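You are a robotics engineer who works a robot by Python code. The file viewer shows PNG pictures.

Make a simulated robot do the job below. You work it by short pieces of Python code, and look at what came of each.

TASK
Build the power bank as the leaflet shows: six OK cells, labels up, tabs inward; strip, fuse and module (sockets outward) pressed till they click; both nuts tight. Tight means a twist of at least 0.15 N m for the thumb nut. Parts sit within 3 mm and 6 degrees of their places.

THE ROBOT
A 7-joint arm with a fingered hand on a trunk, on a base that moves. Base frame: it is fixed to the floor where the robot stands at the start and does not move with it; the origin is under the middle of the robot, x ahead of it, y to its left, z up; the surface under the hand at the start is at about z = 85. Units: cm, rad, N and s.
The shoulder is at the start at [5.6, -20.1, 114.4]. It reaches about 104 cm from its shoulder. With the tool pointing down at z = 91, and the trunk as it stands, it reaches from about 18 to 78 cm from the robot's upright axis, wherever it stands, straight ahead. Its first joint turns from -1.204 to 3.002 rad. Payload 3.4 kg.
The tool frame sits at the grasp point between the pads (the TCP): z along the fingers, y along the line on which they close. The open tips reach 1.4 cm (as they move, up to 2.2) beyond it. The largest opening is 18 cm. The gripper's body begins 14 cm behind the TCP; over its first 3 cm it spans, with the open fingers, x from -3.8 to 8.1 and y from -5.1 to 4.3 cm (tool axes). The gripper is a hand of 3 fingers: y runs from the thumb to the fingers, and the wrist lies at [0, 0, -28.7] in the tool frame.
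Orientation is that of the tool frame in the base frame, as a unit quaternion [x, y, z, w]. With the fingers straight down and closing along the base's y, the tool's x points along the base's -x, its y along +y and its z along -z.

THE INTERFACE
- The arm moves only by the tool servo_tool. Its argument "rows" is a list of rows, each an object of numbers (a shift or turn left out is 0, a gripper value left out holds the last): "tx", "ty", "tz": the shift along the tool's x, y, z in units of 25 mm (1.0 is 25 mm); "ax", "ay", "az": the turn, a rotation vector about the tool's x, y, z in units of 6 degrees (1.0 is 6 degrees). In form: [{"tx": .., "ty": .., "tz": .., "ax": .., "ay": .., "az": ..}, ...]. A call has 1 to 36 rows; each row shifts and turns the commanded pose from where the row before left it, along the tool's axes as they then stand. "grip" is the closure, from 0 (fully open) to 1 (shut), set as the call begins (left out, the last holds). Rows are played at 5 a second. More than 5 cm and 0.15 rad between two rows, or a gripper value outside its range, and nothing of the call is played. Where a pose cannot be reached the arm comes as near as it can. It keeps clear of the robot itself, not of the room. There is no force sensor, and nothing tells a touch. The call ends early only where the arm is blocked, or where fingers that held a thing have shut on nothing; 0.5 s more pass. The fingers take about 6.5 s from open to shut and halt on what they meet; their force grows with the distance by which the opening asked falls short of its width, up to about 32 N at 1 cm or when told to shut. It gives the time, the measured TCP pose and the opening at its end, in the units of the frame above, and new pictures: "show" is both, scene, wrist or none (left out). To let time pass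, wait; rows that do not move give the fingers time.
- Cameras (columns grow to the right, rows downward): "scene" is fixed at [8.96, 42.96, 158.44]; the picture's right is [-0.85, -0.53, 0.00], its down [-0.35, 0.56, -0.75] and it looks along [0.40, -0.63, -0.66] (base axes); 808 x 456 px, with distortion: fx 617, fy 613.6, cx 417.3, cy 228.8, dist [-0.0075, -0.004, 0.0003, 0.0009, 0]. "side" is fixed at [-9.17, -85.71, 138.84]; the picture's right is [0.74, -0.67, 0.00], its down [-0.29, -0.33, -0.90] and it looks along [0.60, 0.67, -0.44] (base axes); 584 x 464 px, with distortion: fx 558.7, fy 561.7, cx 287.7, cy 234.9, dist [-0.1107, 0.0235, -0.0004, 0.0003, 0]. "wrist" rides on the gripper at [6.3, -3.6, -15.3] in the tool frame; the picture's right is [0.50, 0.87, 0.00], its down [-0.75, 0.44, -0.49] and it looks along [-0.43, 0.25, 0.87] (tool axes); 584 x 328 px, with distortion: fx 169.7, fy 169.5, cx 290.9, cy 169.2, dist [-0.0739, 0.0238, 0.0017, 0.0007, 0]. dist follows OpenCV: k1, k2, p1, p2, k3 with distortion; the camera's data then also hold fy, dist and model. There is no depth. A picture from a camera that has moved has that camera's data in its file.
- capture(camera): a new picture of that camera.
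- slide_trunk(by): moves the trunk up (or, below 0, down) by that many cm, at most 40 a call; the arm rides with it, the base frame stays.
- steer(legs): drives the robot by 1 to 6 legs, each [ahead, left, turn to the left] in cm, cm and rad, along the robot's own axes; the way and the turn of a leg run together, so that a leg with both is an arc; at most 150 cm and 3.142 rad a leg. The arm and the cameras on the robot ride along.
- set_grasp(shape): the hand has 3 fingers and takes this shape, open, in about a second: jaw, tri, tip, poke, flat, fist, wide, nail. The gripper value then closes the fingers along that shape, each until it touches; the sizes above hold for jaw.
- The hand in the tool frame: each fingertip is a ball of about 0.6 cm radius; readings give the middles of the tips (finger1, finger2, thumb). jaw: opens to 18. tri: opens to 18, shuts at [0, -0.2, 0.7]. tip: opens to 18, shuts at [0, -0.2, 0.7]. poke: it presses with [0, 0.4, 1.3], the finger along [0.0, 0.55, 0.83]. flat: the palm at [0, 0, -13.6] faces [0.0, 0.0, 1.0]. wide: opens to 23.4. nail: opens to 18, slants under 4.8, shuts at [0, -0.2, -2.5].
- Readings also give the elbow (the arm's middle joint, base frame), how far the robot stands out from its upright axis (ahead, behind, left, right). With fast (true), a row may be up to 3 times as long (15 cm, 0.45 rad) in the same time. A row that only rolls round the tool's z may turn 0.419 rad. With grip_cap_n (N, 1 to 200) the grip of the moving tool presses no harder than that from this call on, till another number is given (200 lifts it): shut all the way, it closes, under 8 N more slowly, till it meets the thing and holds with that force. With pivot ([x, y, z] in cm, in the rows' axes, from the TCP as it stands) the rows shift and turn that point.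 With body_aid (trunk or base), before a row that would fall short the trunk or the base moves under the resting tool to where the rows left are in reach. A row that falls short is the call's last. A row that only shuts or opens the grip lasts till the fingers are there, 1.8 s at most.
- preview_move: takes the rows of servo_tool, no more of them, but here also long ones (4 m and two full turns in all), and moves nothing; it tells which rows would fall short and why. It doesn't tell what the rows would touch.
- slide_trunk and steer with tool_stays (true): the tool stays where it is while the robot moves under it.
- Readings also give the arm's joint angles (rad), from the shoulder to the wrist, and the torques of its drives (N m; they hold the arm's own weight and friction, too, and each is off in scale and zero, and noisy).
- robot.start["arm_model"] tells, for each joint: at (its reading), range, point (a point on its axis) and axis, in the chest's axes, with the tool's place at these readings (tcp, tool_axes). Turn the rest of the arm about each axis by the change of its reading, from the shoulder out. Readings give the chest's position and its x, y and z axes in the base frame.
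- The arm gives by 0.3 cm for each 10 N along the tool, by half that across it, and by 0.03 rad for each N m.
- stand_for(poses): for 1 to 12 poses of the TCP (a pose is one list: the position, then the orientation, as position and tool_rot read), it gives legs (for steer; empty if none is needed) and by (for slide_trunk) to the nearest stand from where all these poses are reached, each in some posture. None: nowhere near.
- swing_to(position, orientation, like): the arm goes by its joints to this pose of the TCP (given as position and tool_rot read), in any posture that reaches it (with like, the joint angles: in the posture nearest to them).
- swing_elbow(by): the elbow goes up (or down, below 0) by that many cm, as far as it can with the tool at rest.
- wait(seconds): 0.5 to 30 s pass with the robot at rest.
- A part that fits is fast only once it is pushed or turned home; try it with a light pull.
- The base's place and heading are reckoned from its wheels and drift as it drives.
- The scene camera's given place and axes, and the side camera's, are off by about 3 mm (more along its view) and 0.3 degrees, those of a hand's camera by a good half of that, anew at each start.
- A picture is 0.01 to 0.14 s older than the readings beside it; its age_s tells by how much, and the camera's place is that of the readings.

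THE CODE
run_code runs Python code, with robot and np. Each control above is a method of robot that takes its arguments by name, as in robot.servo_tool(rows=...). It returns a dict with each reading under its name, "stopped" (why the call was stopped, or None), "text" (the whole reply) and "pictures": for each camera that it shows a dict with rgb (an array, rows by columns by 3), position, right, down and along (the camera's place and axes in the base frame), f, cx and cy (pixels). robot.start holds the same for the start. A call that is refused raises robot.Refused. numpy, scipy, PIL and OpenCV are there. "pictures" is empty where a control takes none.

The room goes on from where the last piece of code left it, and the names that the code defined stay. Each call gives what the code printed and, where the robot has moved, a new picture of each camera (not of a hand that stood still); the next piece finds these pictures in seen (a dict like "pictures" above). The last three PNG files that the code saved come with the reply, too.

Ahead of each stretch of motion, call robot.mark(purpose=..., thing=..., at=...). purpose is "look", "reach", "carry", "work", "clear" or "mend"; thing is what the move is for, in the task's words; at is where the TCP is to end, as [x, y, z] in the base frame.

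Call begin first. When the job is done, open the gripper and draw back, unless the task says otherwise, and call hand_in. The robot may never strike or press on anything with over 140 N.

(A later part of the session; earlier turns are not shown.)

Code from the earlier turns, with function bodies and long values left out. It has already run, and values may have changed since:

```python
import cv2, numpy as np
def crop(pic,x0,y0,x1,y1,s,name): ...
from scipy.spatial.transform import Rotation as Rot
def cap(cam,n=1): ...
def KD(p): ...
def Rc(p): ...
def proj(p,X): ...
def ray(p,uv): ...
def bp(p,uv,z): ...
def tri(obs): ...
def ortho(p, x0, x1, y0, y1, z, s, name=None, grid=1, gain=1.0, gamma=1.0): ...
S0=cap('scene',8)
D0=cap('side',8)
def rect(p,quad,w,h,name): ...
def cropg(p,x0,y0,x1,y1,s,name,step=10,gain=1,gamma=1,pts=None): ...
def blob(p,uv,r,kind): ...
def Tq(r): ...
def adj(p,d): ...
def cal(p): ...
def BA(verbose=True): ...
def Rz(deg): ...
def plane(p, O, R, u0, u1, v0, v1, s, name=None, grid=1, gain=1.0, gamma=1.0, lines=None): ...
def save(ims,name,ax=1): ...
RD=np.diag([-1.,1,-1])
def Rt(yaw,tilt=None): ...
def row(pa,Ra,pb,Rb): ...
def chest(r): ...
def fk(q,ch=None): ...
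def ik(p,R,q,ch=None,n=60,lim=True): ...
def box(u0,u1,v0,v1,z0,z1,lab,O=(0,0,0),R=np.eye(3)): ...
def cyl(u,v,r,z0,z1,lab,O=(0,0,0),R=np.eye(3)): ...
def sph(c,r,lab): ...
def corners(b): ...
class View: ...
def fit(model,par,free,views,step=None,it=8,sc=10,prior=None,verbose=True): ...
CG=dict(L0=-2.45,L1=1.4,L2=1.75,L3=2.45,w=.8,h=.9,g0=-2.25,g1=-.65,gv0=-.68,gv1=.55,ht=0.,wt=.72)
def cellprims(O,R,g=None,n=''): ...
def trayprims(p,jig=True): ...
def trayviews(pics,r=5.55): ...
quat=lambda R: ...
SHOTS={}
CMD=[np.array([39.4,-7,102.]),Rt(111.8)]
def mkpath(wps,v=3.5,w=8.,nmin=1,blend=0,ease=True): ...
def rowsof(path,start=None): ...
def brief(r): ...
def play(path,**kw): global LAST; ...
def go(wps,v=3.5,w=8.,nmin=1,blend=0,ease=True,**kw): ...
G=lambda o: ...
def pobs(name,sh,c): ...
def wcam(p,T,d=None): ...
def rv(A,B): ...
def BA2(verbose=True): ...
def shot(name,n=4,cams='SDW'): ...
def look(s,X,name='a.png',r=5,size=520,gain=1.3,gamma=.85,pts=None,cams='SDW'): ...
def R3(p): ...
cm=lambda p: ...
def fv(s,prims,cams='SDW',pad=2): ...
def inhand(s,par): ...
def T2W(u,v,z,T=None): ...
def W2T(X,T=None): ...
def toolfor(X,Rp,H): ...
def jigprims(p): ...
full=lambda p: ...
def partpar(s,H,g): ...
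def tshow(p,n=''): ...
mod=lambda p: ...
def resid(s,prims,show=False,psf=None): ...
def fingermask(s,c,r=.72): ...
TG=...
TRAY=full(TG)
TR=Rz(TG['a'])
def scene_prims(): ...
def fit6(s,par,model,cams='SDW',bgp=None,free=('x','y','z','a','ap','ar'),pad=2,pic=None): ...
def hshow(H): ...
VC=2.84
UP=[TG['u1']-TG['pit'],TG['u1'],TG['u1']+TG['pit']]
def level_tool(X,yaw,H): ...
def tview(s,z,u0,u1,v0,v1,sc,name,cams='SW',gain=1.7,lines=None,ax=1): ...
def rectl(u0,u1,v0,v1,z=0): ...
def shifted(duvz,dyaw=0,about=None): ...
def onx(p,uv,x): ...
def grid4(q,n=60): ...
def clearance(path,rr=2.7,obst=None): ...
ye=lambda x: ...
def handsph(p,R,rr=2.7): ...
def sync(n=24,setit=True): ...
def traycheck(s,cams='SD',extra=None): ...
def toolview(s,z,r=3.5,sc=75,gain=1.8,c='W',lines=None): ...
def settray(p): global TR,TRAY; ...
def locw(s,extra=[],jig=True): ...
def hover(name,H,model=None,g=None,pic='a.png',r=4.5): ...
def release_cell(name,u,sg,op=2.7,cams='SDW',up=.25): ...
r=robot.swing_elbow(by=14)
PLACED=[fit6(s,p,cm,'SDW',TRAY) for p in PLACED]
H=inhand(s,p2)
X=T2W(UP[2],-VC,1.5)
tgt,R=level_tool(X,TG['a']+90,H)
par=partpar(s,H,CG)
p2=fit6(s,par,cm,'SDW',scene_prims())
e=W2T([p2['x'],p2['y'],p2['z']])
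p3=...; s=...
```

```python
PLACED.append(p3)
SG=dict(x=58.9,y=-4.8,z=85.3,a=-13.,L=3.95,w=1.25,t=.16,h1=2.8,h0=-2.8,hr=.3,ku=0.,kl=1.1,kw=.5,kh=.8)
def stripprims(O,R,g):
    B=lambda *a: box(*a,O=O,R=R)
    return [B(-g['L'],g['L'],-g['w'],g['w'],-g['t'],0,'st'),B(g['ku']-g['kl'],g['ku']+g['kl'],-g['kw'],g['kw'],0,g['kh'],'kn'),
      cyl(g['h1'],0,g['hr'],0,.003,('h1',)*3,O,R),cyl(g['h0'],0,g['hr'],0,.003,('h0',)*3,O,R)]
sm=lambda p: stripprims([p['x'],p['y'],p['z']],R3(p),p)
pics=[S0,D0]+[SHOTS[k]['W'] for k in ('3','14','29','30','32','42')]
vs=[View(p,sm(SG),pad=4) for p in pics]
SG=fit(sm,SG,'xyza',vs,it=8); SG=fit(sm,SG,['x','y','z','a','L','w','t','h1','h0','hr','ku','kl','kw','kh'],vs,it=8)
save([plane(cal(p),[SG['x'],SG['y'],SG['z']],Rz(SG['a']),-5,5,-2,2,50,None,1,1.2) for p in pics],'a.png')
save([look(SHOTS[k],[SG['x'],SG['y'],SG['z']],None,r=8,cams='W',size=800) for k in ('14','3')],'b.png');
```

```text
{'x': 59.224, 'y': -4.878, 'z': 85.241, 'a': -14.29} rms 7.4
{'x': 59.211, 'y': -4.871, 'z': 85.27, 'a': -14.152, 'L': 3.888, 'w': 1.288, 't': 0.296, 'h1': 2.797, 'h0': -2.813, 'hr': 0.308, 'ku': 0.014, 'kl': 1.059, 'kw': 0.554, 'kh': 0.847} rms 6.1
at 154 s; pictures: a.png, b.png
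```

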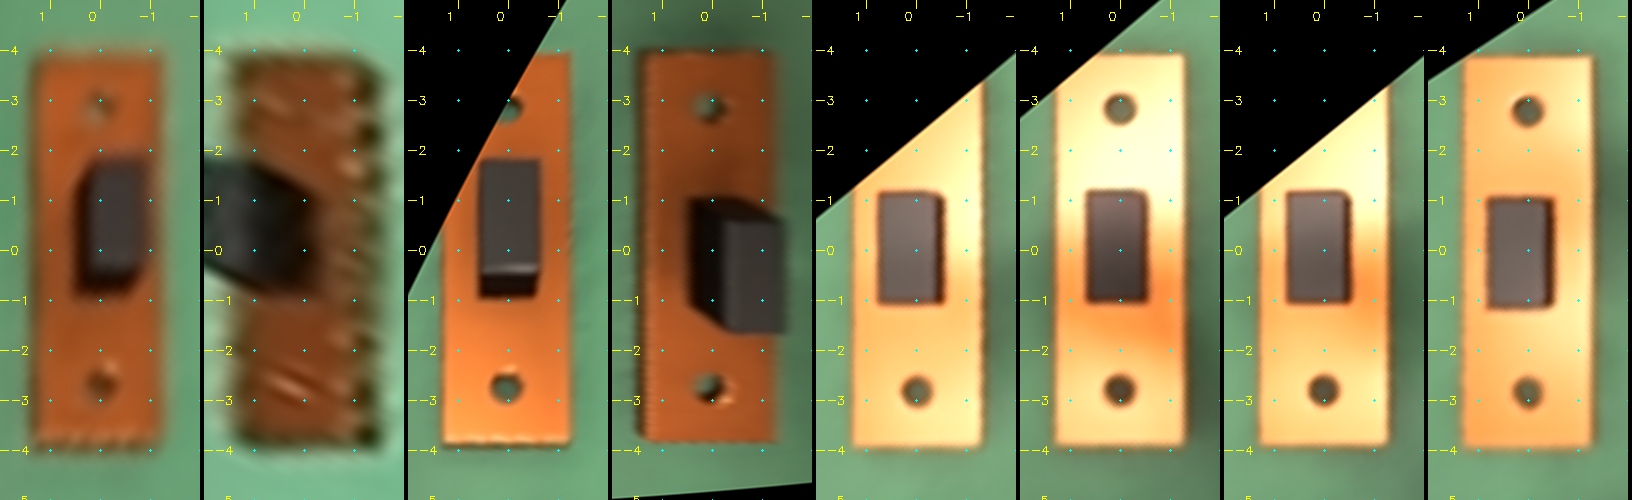

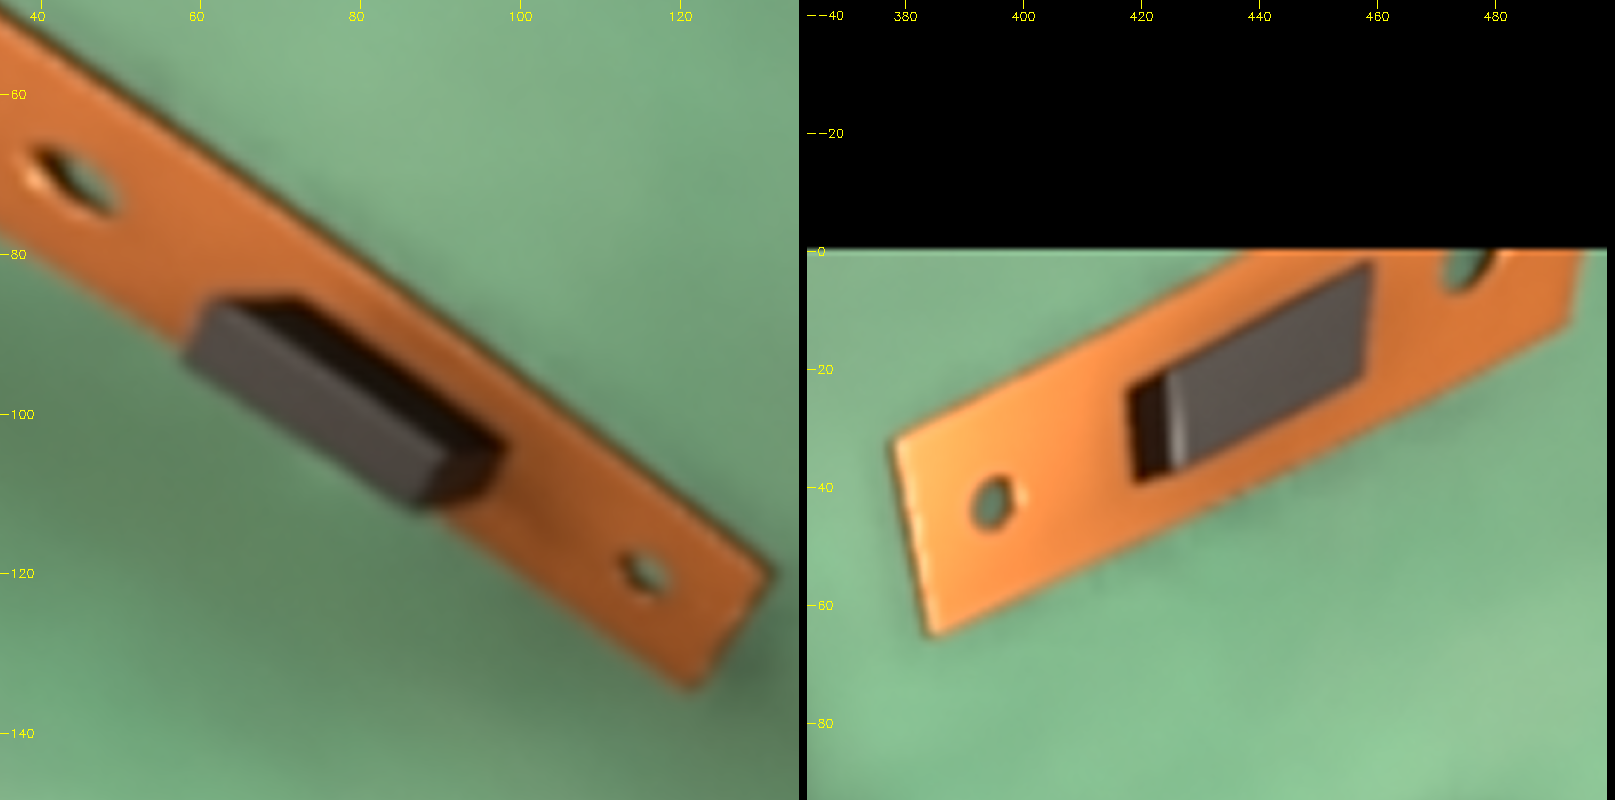

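```python
SG['t']=.16
R=Rt(SG['a']+180); g=np.array([SG['x'],SG['y'],SG['z']+1.42])+R@[0,.15,0]
robot.mark(purpose='reach',thing='strip',at=g.tolist())
go([(CMD[0]+[0,-.15,4.4],None,1.4),([55,-14,93.5],Rt(135)),(g+[0,0,4],R),(g+[0,0,1.1],R,1.2)],v=2.8,blend=1)
s=shot('49')
PLACED=[fit6(s,p,cm,'SD',TRAY) for p in PLACED]
for p in PLACED: tshow(p)
settray(traycheck(s,'SD'))
p2=fit6(s,dict(SG,ap=0,ar=0),sm,'W',free='xya'); print(p2['x'],p2['y'],p2['a']); hshow(inhand(s,p2))
look(s,g,r=6);
```

```text
t 158.1 pos [59.21 -4.97 87.71] err [ 0.04  0.05 -0.08] rot err [-0.2   0.26  0.14] w 3.35 tips [[1.89, 1.11, 0.66], [-1.91, 1.08, 0.63], [0.03, -2.16, 0.68]] stopped None
   q [1.939, 0.449, -1.965, 1.436, -1.295, 1.337, -0.417] tau [22.24, -0.43, 9.48, -0.85, 0.65, -0.31, -0.04] chest z 116.24
 tray uvz [1.712 2.804 0.812] yaw -90.51 pitch -0.51 roll 4.53
 tray uvz [4.498 2.818 0.811] yaw -90.35 pitch -0.41 roll 4.96
 tray uvz [-1.081  2.804  0.799] yaw -90.69 pitch -1.15 roll 4.37
 tray uvz [ 1.606 -2.845  0.821] yaw 89.78 pitch -0.00 roll -3.20
 tray uvz [-1.173 -2.912  0.862] yaw 90.42 pitch -0.17 roll -3.03
 tray uvz [ 4.404 -2.925  0.86 ] yaw 89.85 pitch -0.12 roll -4.61
tray moved by uv [ 0.007 -0.001  0.   ] -0.02
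59.2565851240227 -4.912079057633635 -14.397347547015407
in hand [ 0.049 -0.134  2.503] [179.65  -0.15   0.16]
at 158 s; pictures: scene, wrist, side, a.png
```

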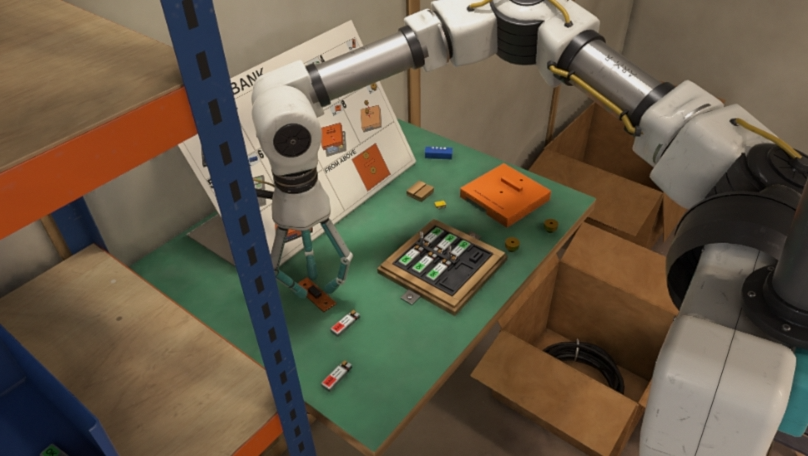

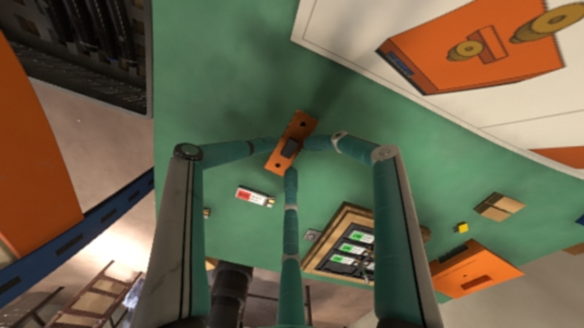

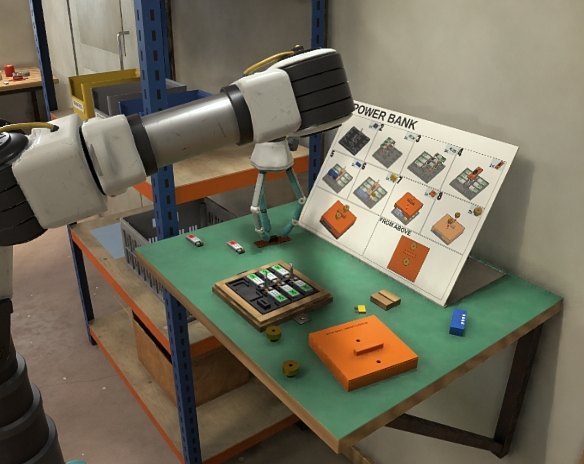

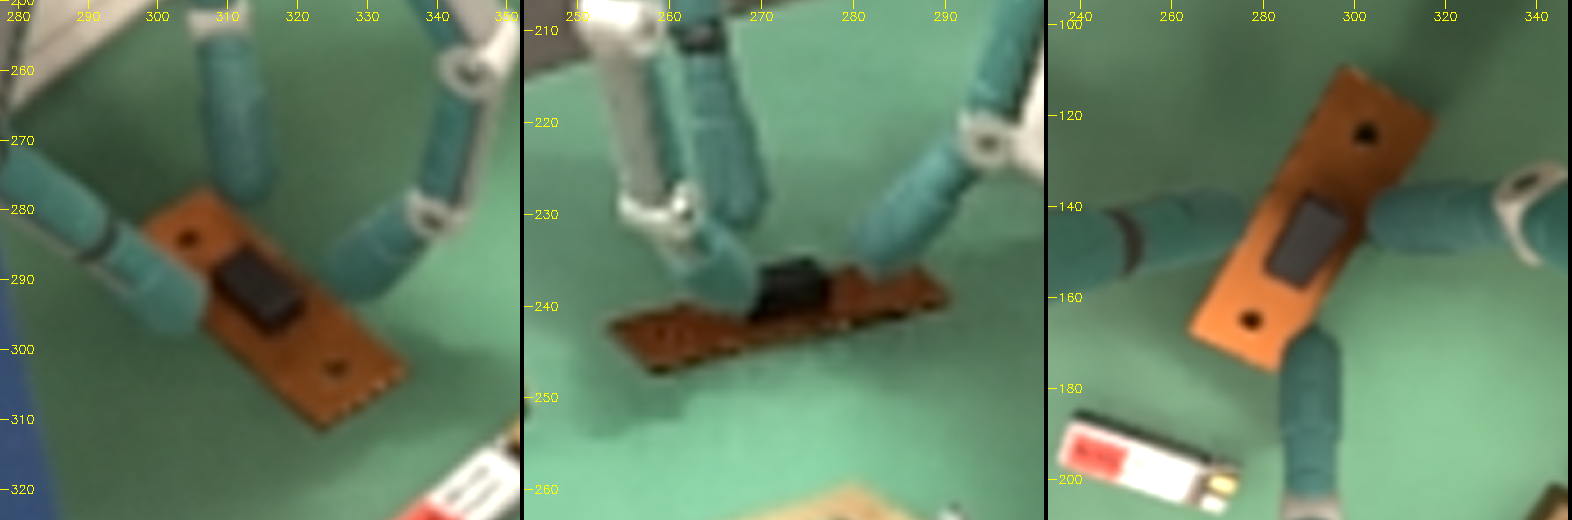

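```python
g=g+[.03,-.02,-.03]
go([(g,None)],v=.5)
go([(g,None)],grip=1.0,grip_cap_n=8)
s=shot('50'); p2=fit6(s,p2,sm,'SDW',free='xya'); p2=fit6(s,p2,sm,'SDW'); H=inhand(s,p2); hshow(H); print(p2['z'])
save([look(s,g-[0,0,.6],None,r=4.5,cams='SW'),toolview(s,.55,5,52,1.3)],'b.png');
```

```text
t 159.3 pos [59.16 -4.98 86.78] err [-0.04  0.06  0.12] rot err [-0.21  0.14  0.02] w 3.36 tips [[1.89, 1.11, 0.66], [-1.91, 1.08, 0.63], [0.03, -2.16, 0.68]] stopped None
   q [1.923, 0.447, -1.97, 1.433, -1.306, 1.325, -0.417] tau [22.01, -0.38, 8.92, -0.68, 0.58, -0.28, -0.11] chest z 116.24
t 161.1 pos [59.14 -4.98 86.74] err [-0.06  0.06  0.08] rot err [-0.1   0.13  0.02] w 1.64 tips [[1.34, 0.84, 0.71], [-1.15, 0.85, 0.69], [0.04, -1.23, 0.79]] stopped None
   q [1.922, 0.447, -1.97, 1.433, -1.307, 1.323, -0.417] tau [22.26, 0.32, 8.48, -0.68, 0.55, -0.1, -0.09] chest z 116.24
in hand [ 0.048 -0.166  1.353] [179.86  -0.4    1.86]
85.34115625508247
at 161 s; pictures: scene, wrist, side, b.png
```

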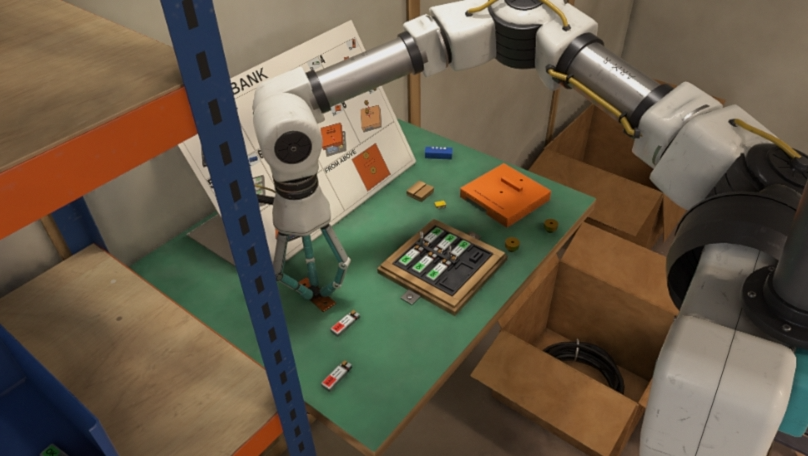

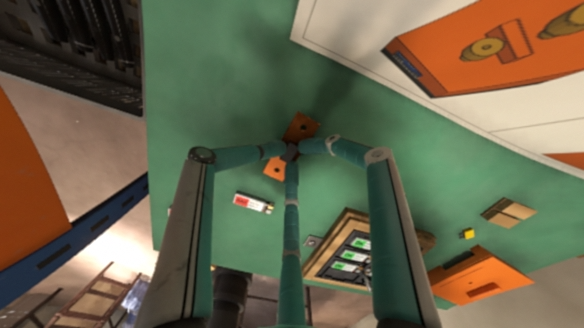

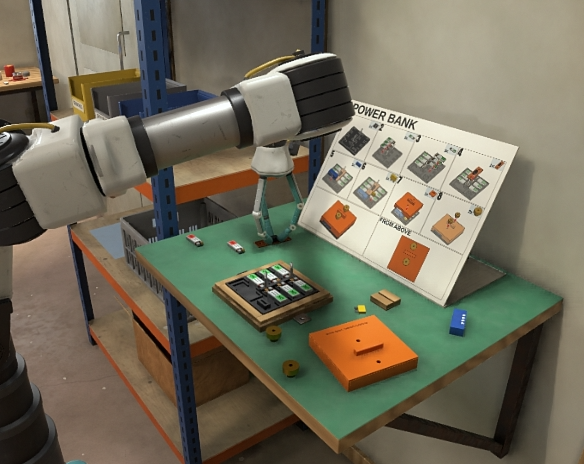

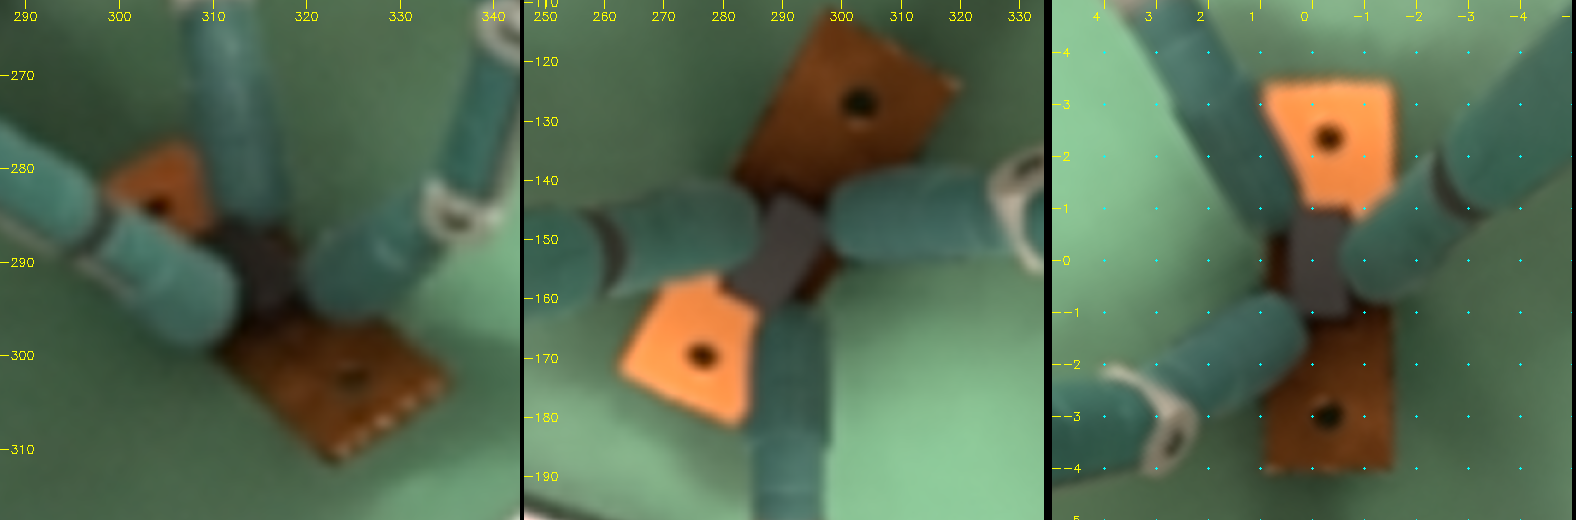

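```python
def vertview(p,X,r=1.2,z0=-3.3,z1=.8,sc=70,gain=1.6,T=None):
    # picture of the vertical plane through X that faces the camera
    p=cal(p); d=np.array(X)-p['position']; d[2]=0; d/=np.linalg.norm(d); left=np.array([-d[1],d[0],0])
    Rm=np.c_[[0,0,1],left,-d]
    im=plane(p,X,Rm,z0,z1,-r,r,sc,None,0,gain,.85,lines=[[[.3,0,0],[.8,0,0]],[[0,-1.2,0],[0,-.6,0]],[[-3.3,0,0],[-3.05,0,0]]])
    cv2.putText(im,'%d'%(np.degrees(np.arctan2(*(d@TR)[1::-1]))),(2,12),0,.45,(255,255,0),1); return im
ims=[]
for u in (4.38,-1.22):
    X=T2W(u,0,3.85)
    ims.append(save([vertview(SHOTS[k][c],X) for k,c in [('49','S'),('49','D'),('50','S'),('50','D'),('49','W'),('46','W'),('42','W'),('33','W'),('30','W')]],None))
save(ims,'a.png',0);
```

```text
at 161 s; pictures: a.png
```

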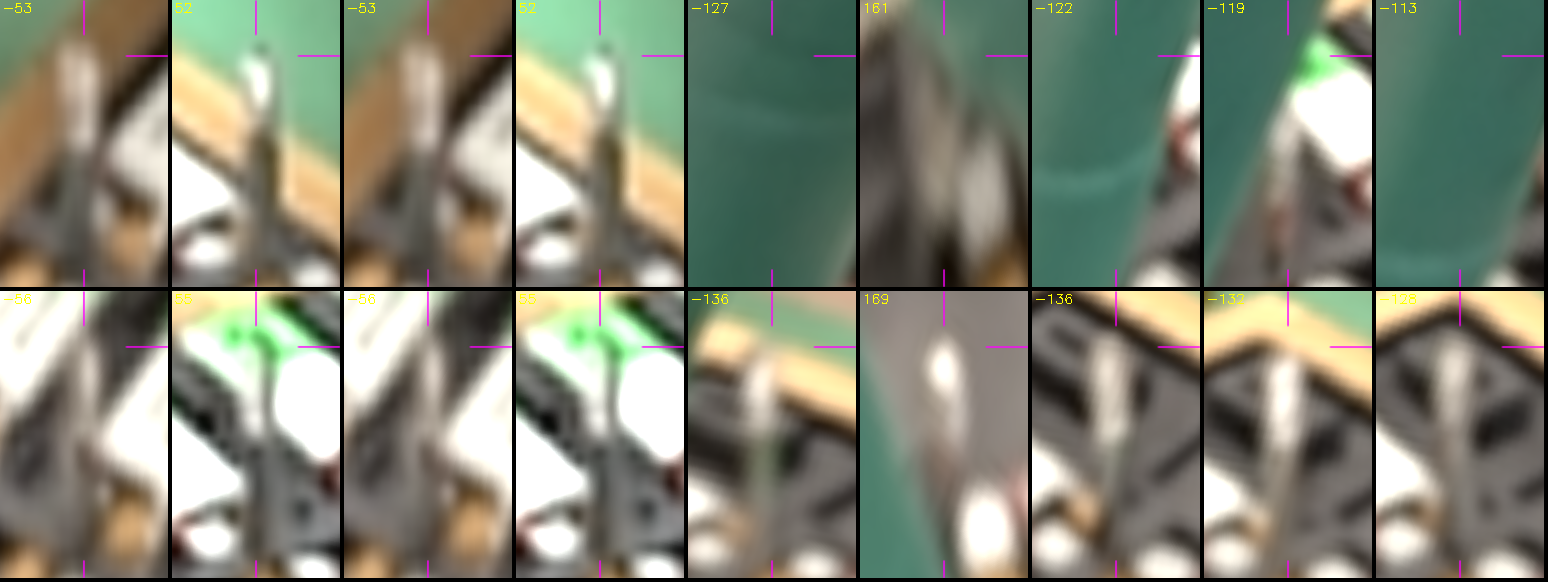

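```python
TG.update(s1=-1.11,s2=4.49,sh=3.92,sr=.22); settray(TG); US=1.69
X=T2W(US,0,4.55); tgt,R=level_tool(X,TG['a'],H)
robot.mark(purpose='carry',thing='strip',at=(tgt-[0,0,3.5]).tolist())
go([(CMD[0]+[0,0,2],None,.8),([55,-11,93.5],R),(tgt+[0,0,1.3],R),(tgt,R,.5)],v=2.2,blend=1)
s,p2,H=hover('51',H,sm,SG,r=5.5)
```

```text
t 165.1 pos [ 46.62 -21.29  92.63] err [-0.07  0.09 -0.  ] rot err [0.12 0.22 0.04] w 1.47 tips [[1.23, 0.56, 0.63], [-1.21, 0.62, 0.68], [0.08, -1.07, 0.62]] stopped None
   q [2.112, 0.988, -1.963, 1.944, -1.361, 1.471, -0.588] tau [15.62, -4.07, 8.96, 0.34, 0.66, -0.29, -0.07] chest z 116.0
pred tray uvz [1.672 0.023 4.567] yaw 0.07 pitch -0.07 roll 1.77
 tray uvz [ 1.333 -0.041  4.806] yaw -13.78 pitch 4.90 roll 14.42
in hand [-0.293 -0.103  1.116] [166.02   4.6   14.58]
S tray uvz [1.583 0.37  4.806] yaw -5.52 pitch 4.90 roll 14.42
W tray uvz [1.487 0.118 4.806] yaw -23.55 pitch 4.90 roll 14.42
tray seen from wrist is off by uvz [ 0.117 -0.025 -0.14 ]
TT-CMD [-0.01  0.03  0.02]
at 165 s; pictures: scene, wrist, side, a.png
```

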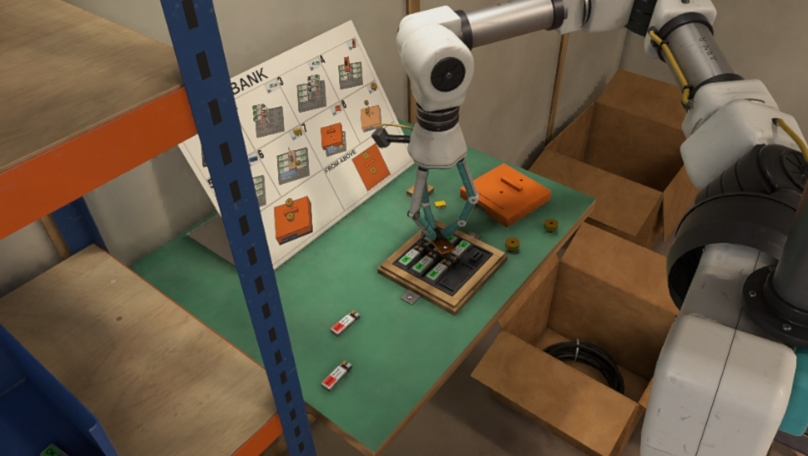

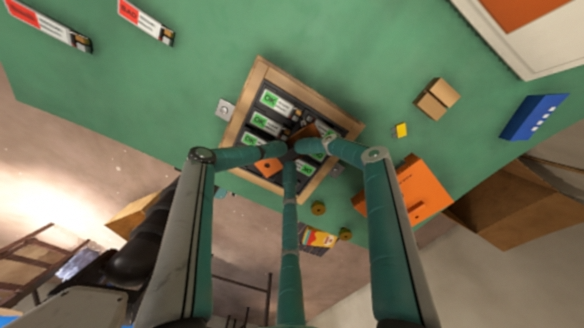

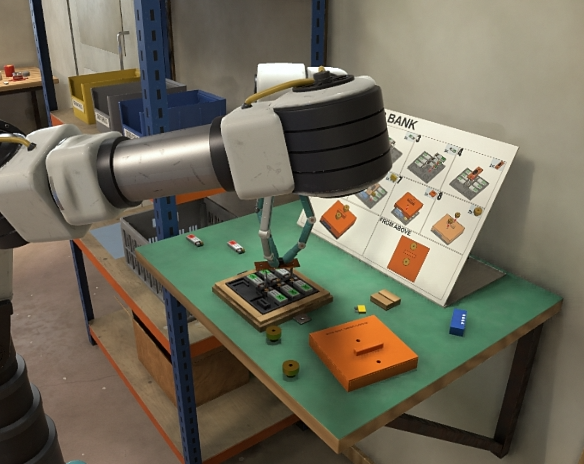

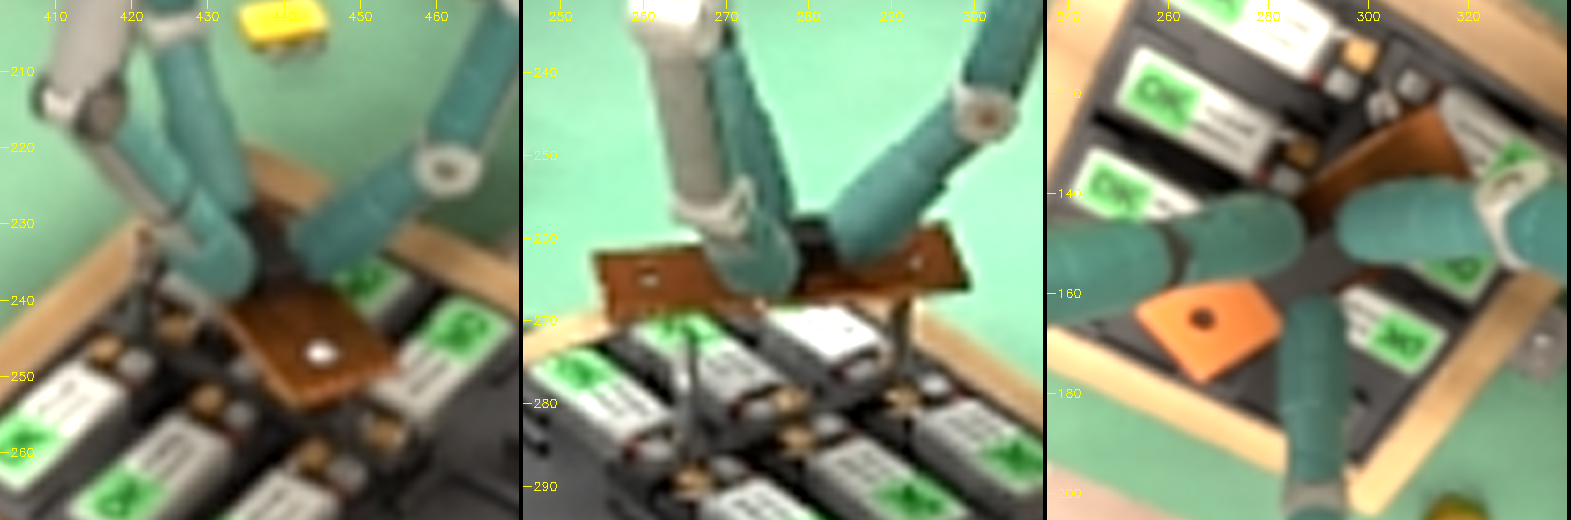

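```python
best=[]
for a0 in (-24,-28):
  for ar in (0,10):
    par=partpar(s,(np.array([-.1,0,1.35]),RD@Rz(180+a0)@Rot.from_euler('x',ar,degrees=True).as_matrix()),SG)
    for i in range(2): par=fit6(s,par,sm,'SDW',scene_prims(),pic='a.png')
    tshow(par); hshow(inhand(s,par))
p2=par; H=inhand(s,p2)
print('tips in strip frame',((s['tips']-[p2['x'],p2['y'],p2['z']])@R3(p2)).round(2))
save([toolview(s,.55,5,70,1.5),toolview(s,1.35,5,70,1.5)],'b.png');
```

```text
tray uvz [1.321 0.048 4.557] yaw -25.55 pitch 0.15 roll 2.59
in hand [-0.303 -0.193  1.365] [154.23  -0.11   2.81]
 tray uvz [1.324 0.047 4.549] yaw -25.53 pitch 0.22 roll 2.64
in hand [-0.3   -0.191  1.373] [154.26  -0.04   2.86]
 tray uvz [1.329 0.044 4.55 ] yaw -25.45 pitch 0.19 roll 2.73
in hand [-0.295 -0.188  1.373] [154.34  -0.07   2.95]
 tray uvz [1.321 0.039 4.558] yaw -25.76 pitch 0.05 roll 2.68
in hand [-0.303 -0.183  1.364] [154.03  -0.22   2.9 ]
tips in strip frame [[ 1.71  0.04  0.73]
 [-0.46 -1.08  0.74]
 [-0.04  1.    0.69]]
at 165 s; pictures: a.png, b.png
```

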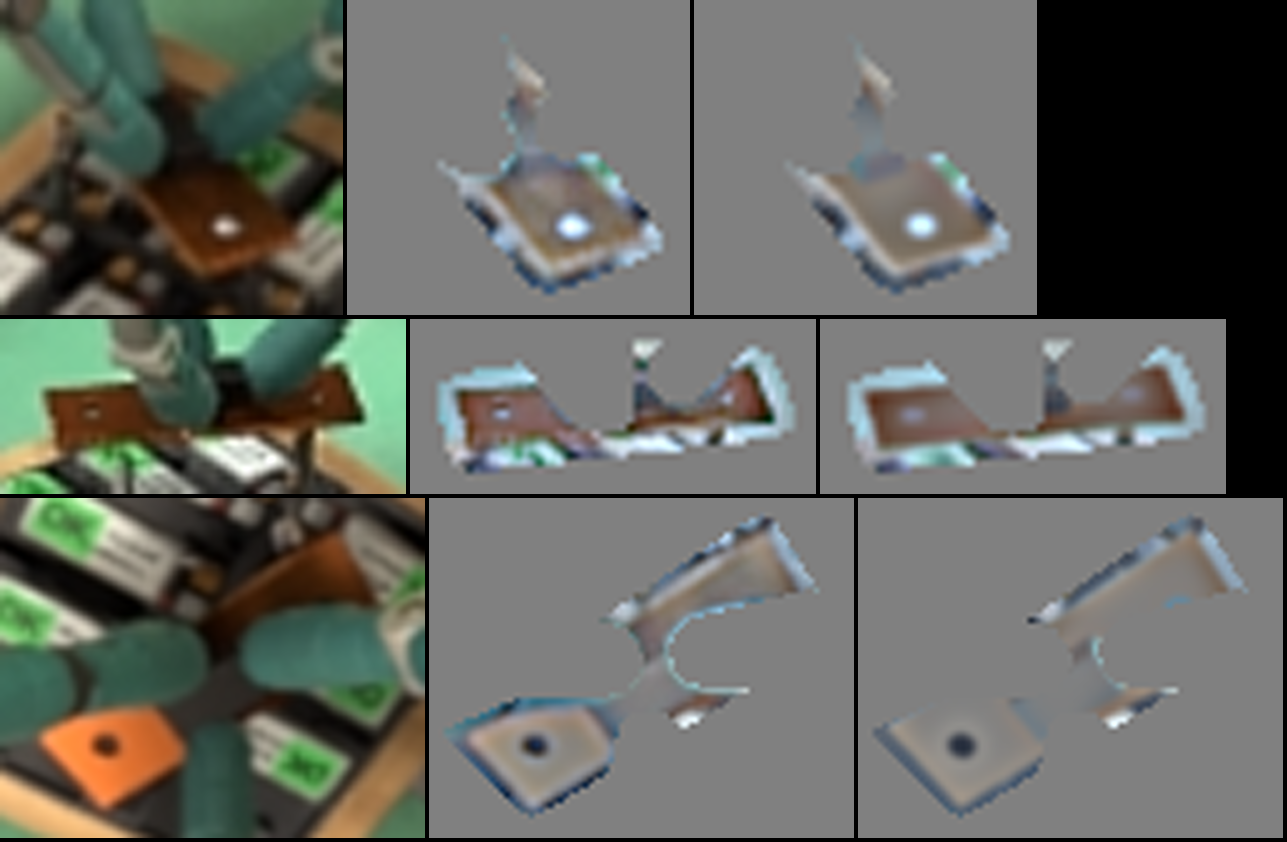

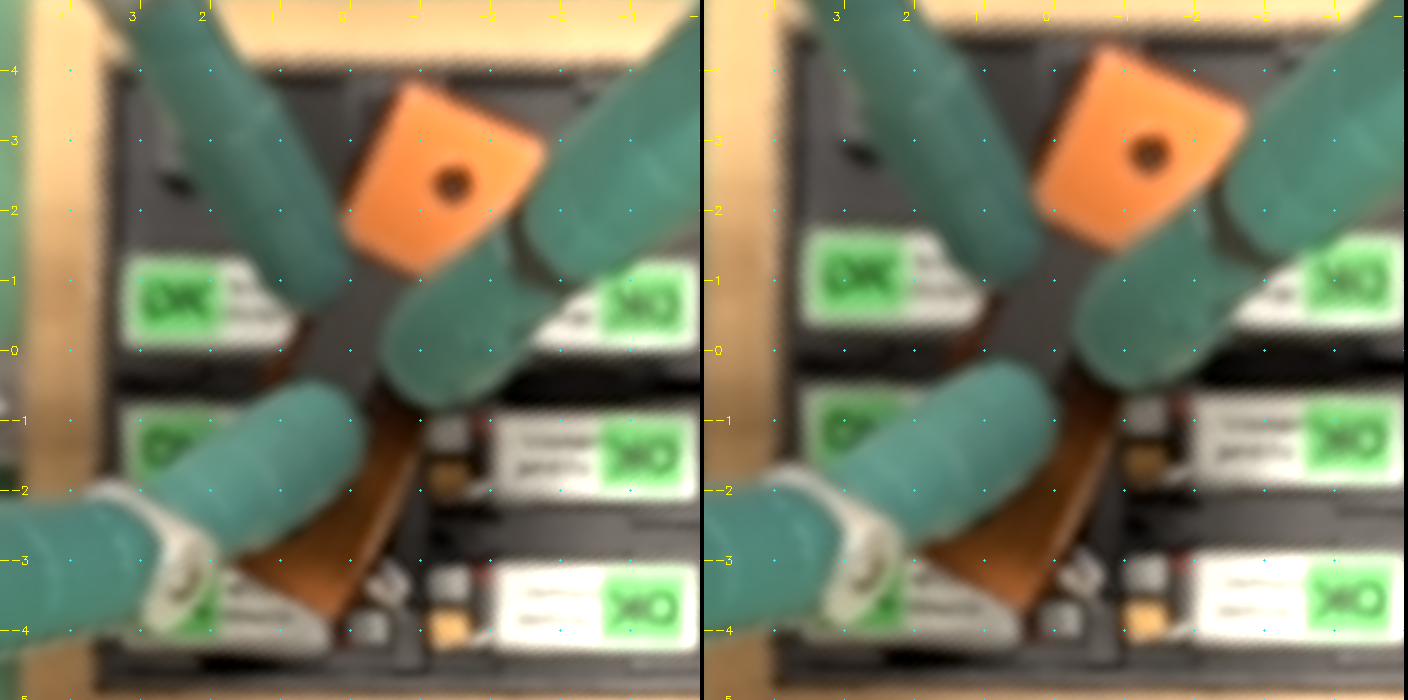

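```python
X=T2W(US,0,4.3); tgt,R=toolfor(X,Rz(TG['a'])@Rot.from_euler('x',1,degrees=True).as_matrix(),H)
go([(tgt+[0,0,.15],R),(tgt,R,.15)],w=6)
s,p2,H=hover('52',H,sm,SG,r=5.5)
tshow(fit6(s,p2,sm,'SD',scene_prims(),'xyza'),'SD')
```

```text
t 166.9 pos [ 47.14 -21.26  92.35] err [ 0.03 -0.02 -0.04] rot err [ 0.05 -0.02  0.01] w 1.65 tips [[1.08, 0.55, 0.65], [-1.29, 0.7, 0.61], [0.08, -1.07, 0.62]] stopped None
   q [2.091, 0.96, -1.95, 1.925, -1.381, 1.491, -1.025] tau [16.13, -2.86, 9.64, -0.27, 0.69, -0.26, -0.16] chest z 116.14
pred tray uvz [1.721 0.006 4.306] yaw -0.08 pitch -0.04 roll 1.05
 tray uvz [ 1.785 -0.057  4.338] yaw -2.33 pitch -0.55 roll -1.12
in hand [-0.273 -0.098  1.333] [151.76  -0.66   0.73]
S tray uvz [ 1.812 -0.081  4.338] yaw -2.30 pitch -0.55 roll -1.12
W tray uvz [ 1.746 -0.031  4.338] yaw -3.45 pitch -0.55 roll -1.12
tray seen from wrist is off by uvz [ 0.083  0.154 -0.031]
TT-CMD [0.03 0.   0.01]
SD tray uvz [ 1.814 -0.076  4.333] yaw -1.99 pitch -0.55 roll -1.12
at 167 s; pictures: scene, wrist, side, a.png
```

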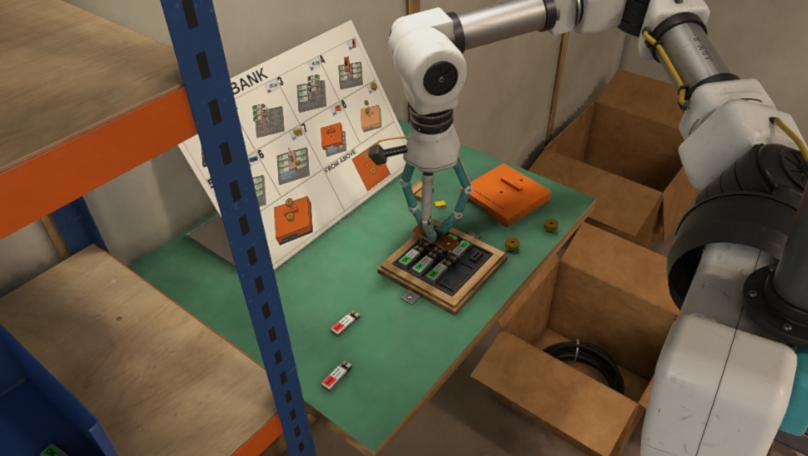

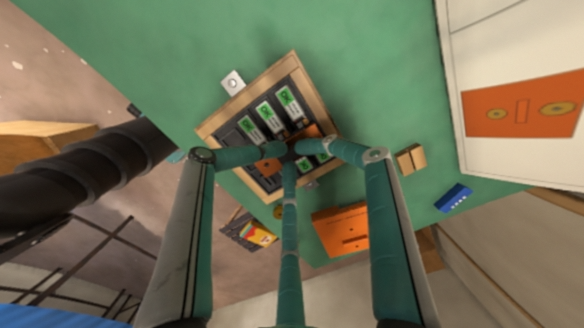

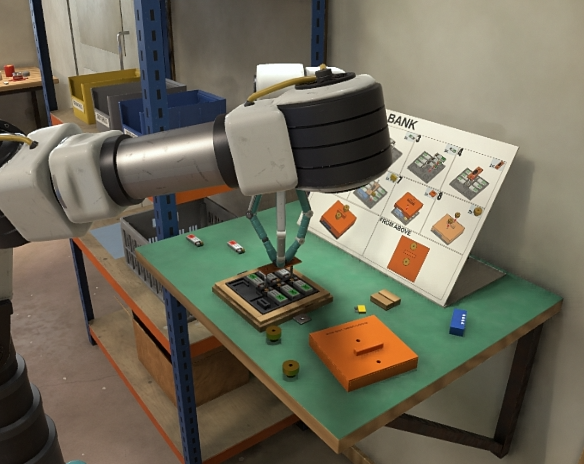

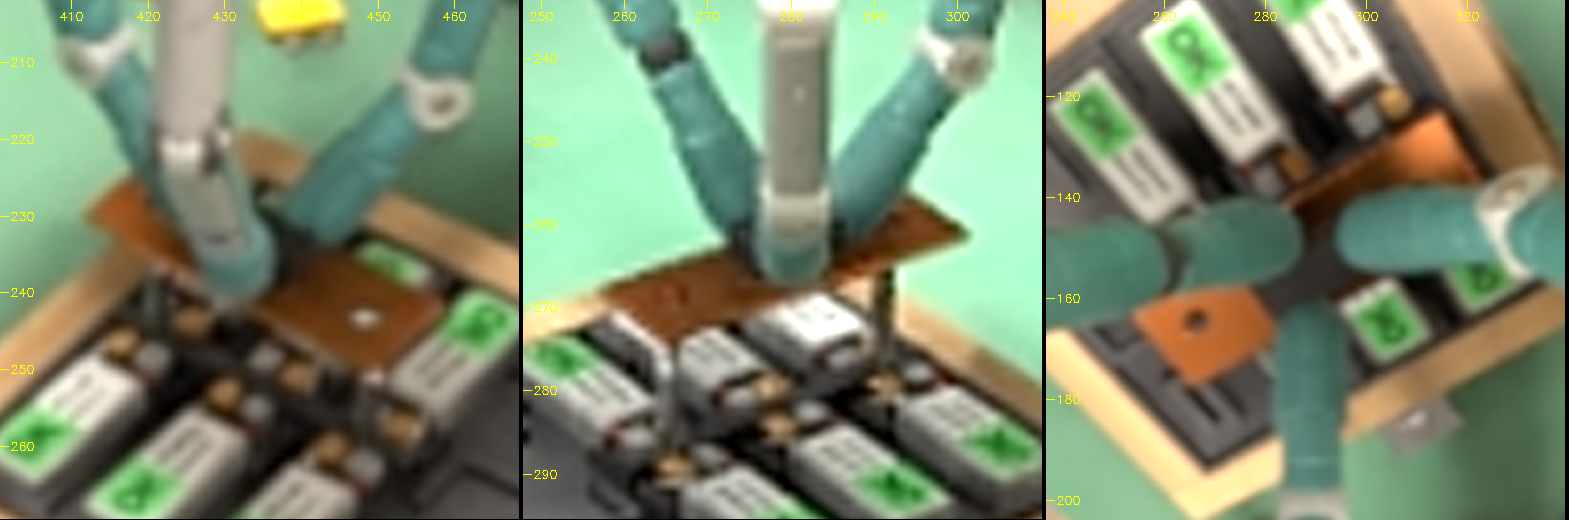

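```python
a=shifted([-.09,.09,-.05],2.6,H[0]); b=(a[0]-[0,0,.17],a[1])
go([a,b],v=.15)
s,p2,H=hover('53',H,sm,SG,r=5)
tshow(fit6(s,p2,sm,'SD',scene_prims(),'xyza'),'SD')
```

```text
t 167.9 pos [ 47.07 -21.14  92.18] err [ 0.04 -0.01  0.01] rot err [ 0.29  0.07 -0.14] w 1.65 tips [[1.08, 0.55, 0.65], [-1.29, 0.7, 0.61], [0.08, -1.07, 0.62]] stopped None
   q [2.086, 0.96, -1.946, 1.932, -1.384, 1.487, -1.061] tau [15.94, -3.18, 9.3, -0.27, 0.76, -0.18, -0.16] chest z 116.14
pred tray uvz [1.677 0.018 4.13 ] yaw 0.27 pitch -0.43 roll -0.99
 tray uvz [1.641 0.034 4.143] yaw 0.90 pitch -0.19 roll 0.10
in hand [-0.297 -0.129  1.32 ] [152.41  -0.44   1.81]
S tray uvz [1.641 0.034 4.143] yaw 0.90 pitch -0.19 roll 0.10
W tray uvz [1.63  0.039 4.143] yaw 0.68 pitch -0.19 roll 0.10
tray seen from wrist is off by uvz [ 0.062  0.093 -0.059]
TT-CMD [ 0.01 -0.02  0.02]
SD tray uvz [1.646 0.039 4.141] yaw 1.44 pitch -0.19 roll 0.10
at 168 s; pictures: scene, wrist, side, a.png
```

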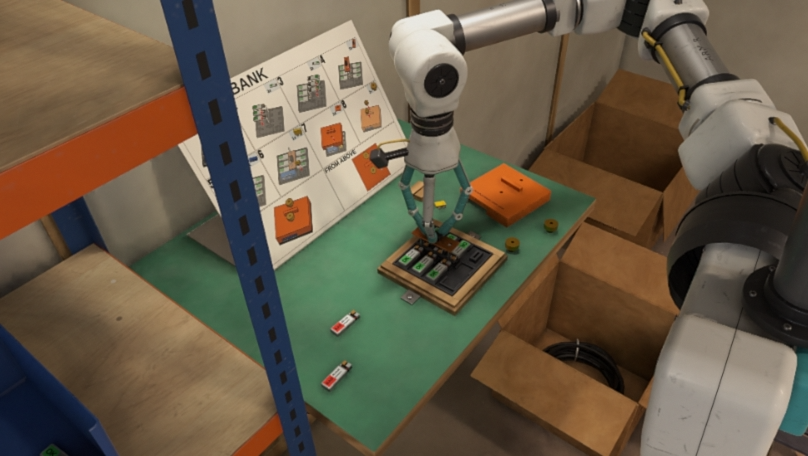

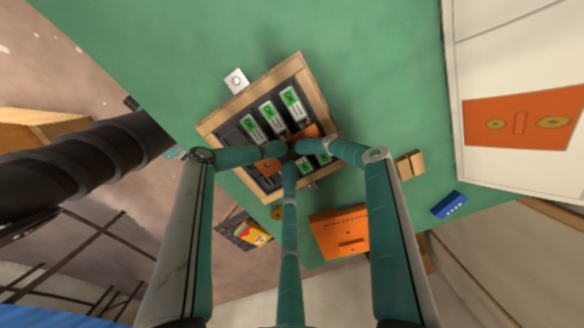

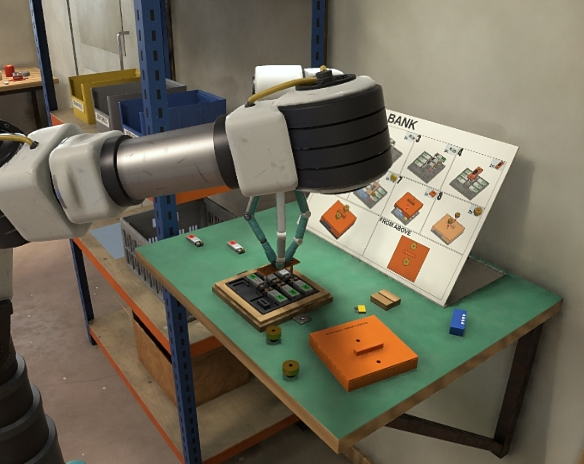

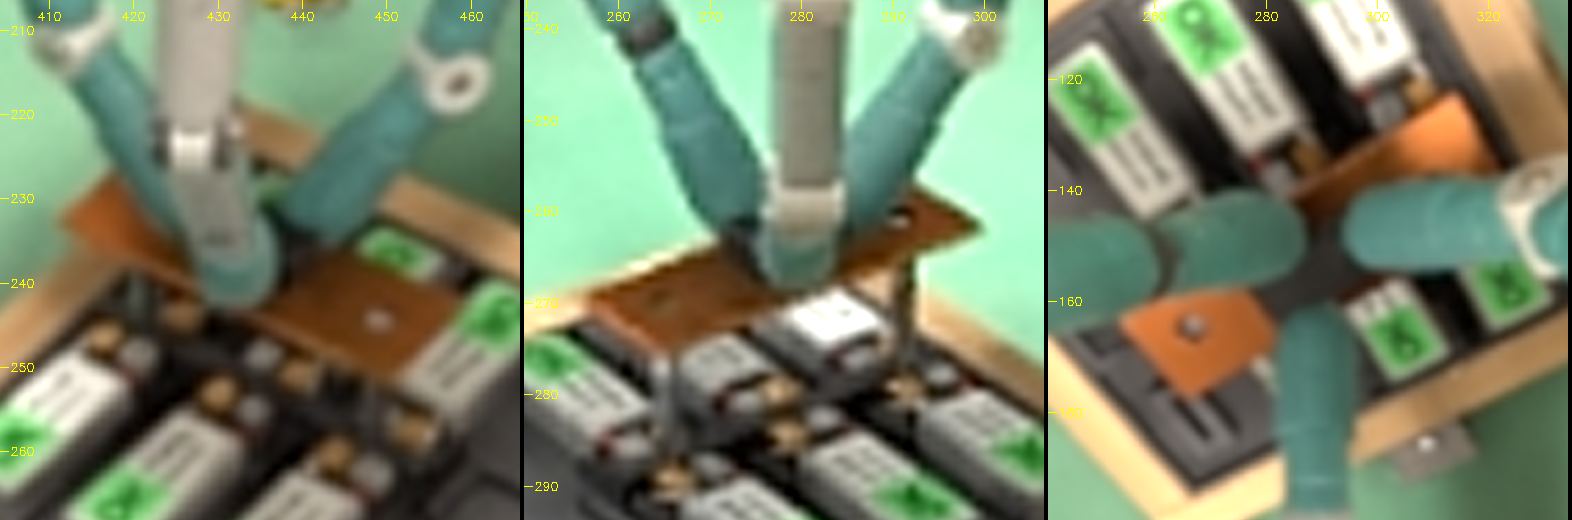

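```python
a=shifted([.04,-.02,-.05],-.8,H[0]); b=(a[0]-[0,0,.65],a[1])
go([a,b],v=.15)
s=shot('54'); par=partpar(s,H,SG); tshow(par,'pred'); p2=fit6(s,par,sm,'SDW',scene_prims()); tshow(p2); print(s['M']-CMD[0]); look(s,T2W(US,0,3.5),r=5,gain=1.6);
```

```text
t 169.5 pos [ 46.93 -21.19  91.53] err [-0.14 -0.04  0.06] rot err [0.38 0.2  0.18] w 1.65 tips [[1.08, 0.55, 0.65], [-1.29, 0.7, 0.61], [0.08, -1.07, 0.62]] stopped None
   q [2.072, 0.962, -1.951, 1.929, -1.395, 1.477, -1.056] tau [16.35, -2.95, 8.9, 0.12, 0.62, -0.27, -0.09] chest z 116.14
pred tray uvz [ 1.66  -0.004  3.455] yaw 0.32 pitch -0.11 roll 0.11
 tray uvz [ 1.678 -0.038  3.414] yaw 0.20 pitch 0.41 roll -0.62
[-0.02403807 -0.10199376  0.09436027]
at 170 s; pictures: scene, wrist, side, a.png
```

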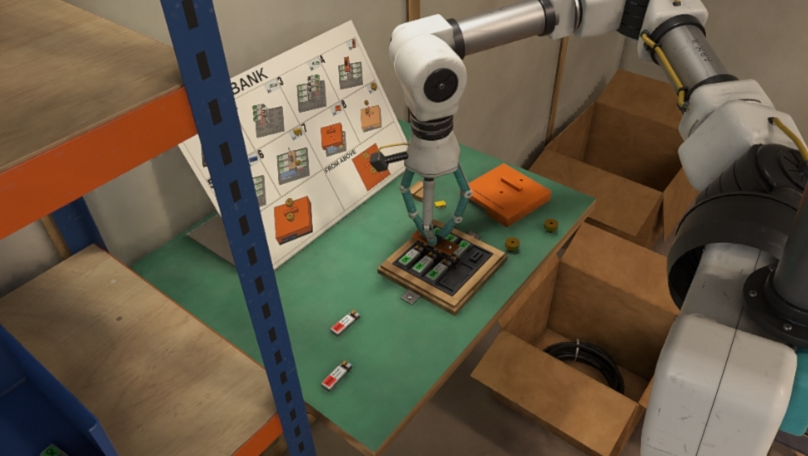

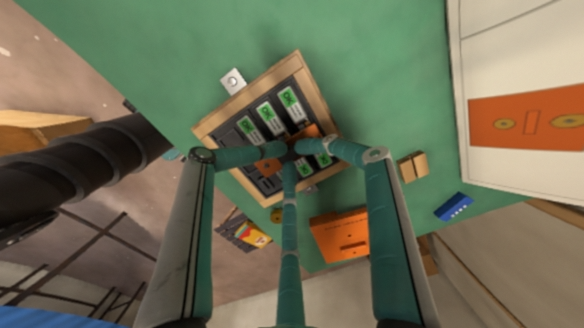

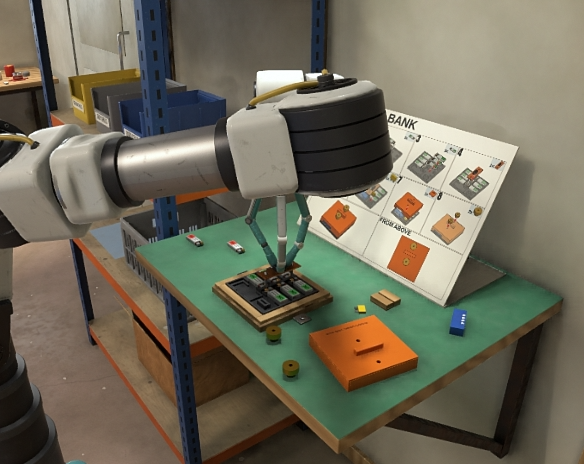

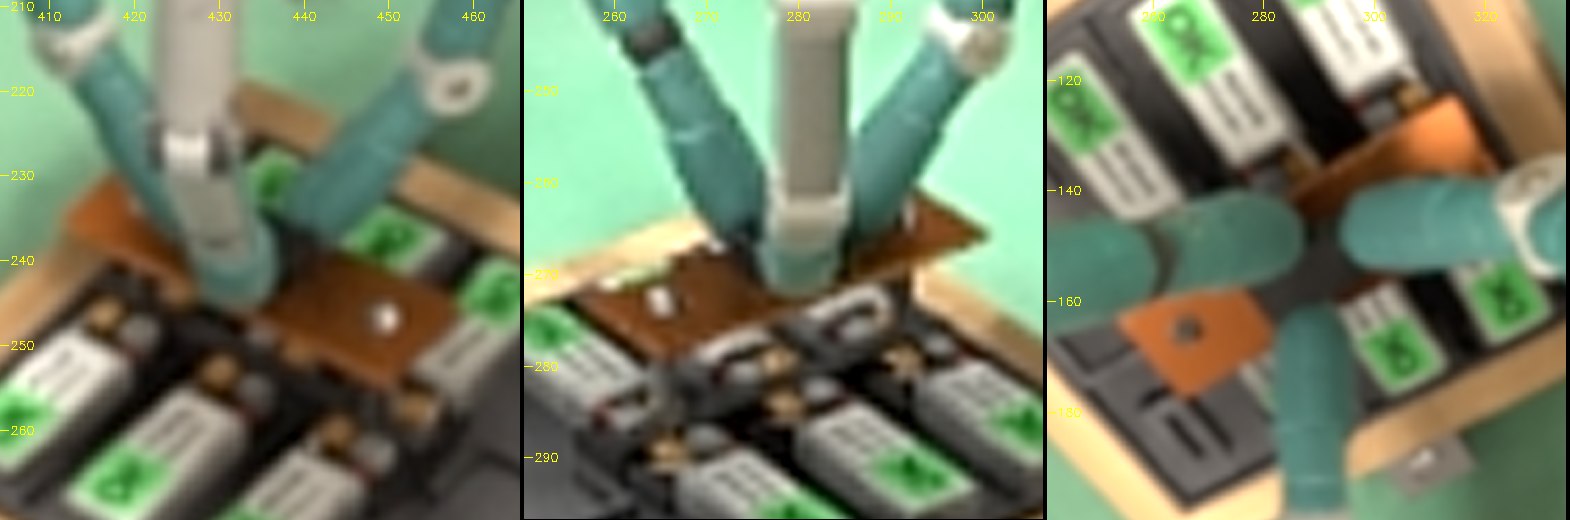

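```python
robot.mark(purpose='carry',thing='strip',at=CMD[0].tolist())
play([(CMD[0].copy(),CMD[1].copy())]*2+mkpath([shifted([-.3,0,.1])],nmin=3),grip=G(2.7))
s=shot('55'); X=T2W(US,0,1.3); par=dict(p2,x=X[0],y=X[1],z=X[2]); p2=fit6(s,par,sm,'SDW',scene_prims()); tshow(p2); look(s,T2W(US,0,2),r=5,gain=1.6);
```

```text
t 171.8 pos [ 46.76 -21.16  91.51] err [-0.01 -0.03 -0.06] rot err [0.26 0.17 0.19] w 2.62 tips [[1.8, 1.01, 0.63], [-1.68, 0.9, 0.72], [-0.05, -1.92, 0.71]] stopped None
   q [2.1, 0.958, -1.983, 1.941, -1.382, 1.461, -1.051] tau [16.31, -3.76, 8.38, -0.31, 0.48, -0.25, -0.05] chest z 116.16
 tray uvz [ 1.645 -0.041  1.249] yaw -2.27 pitch -0.55 roll -0.16
at 172 s; pictures: scene, wrist, side, a.png
```

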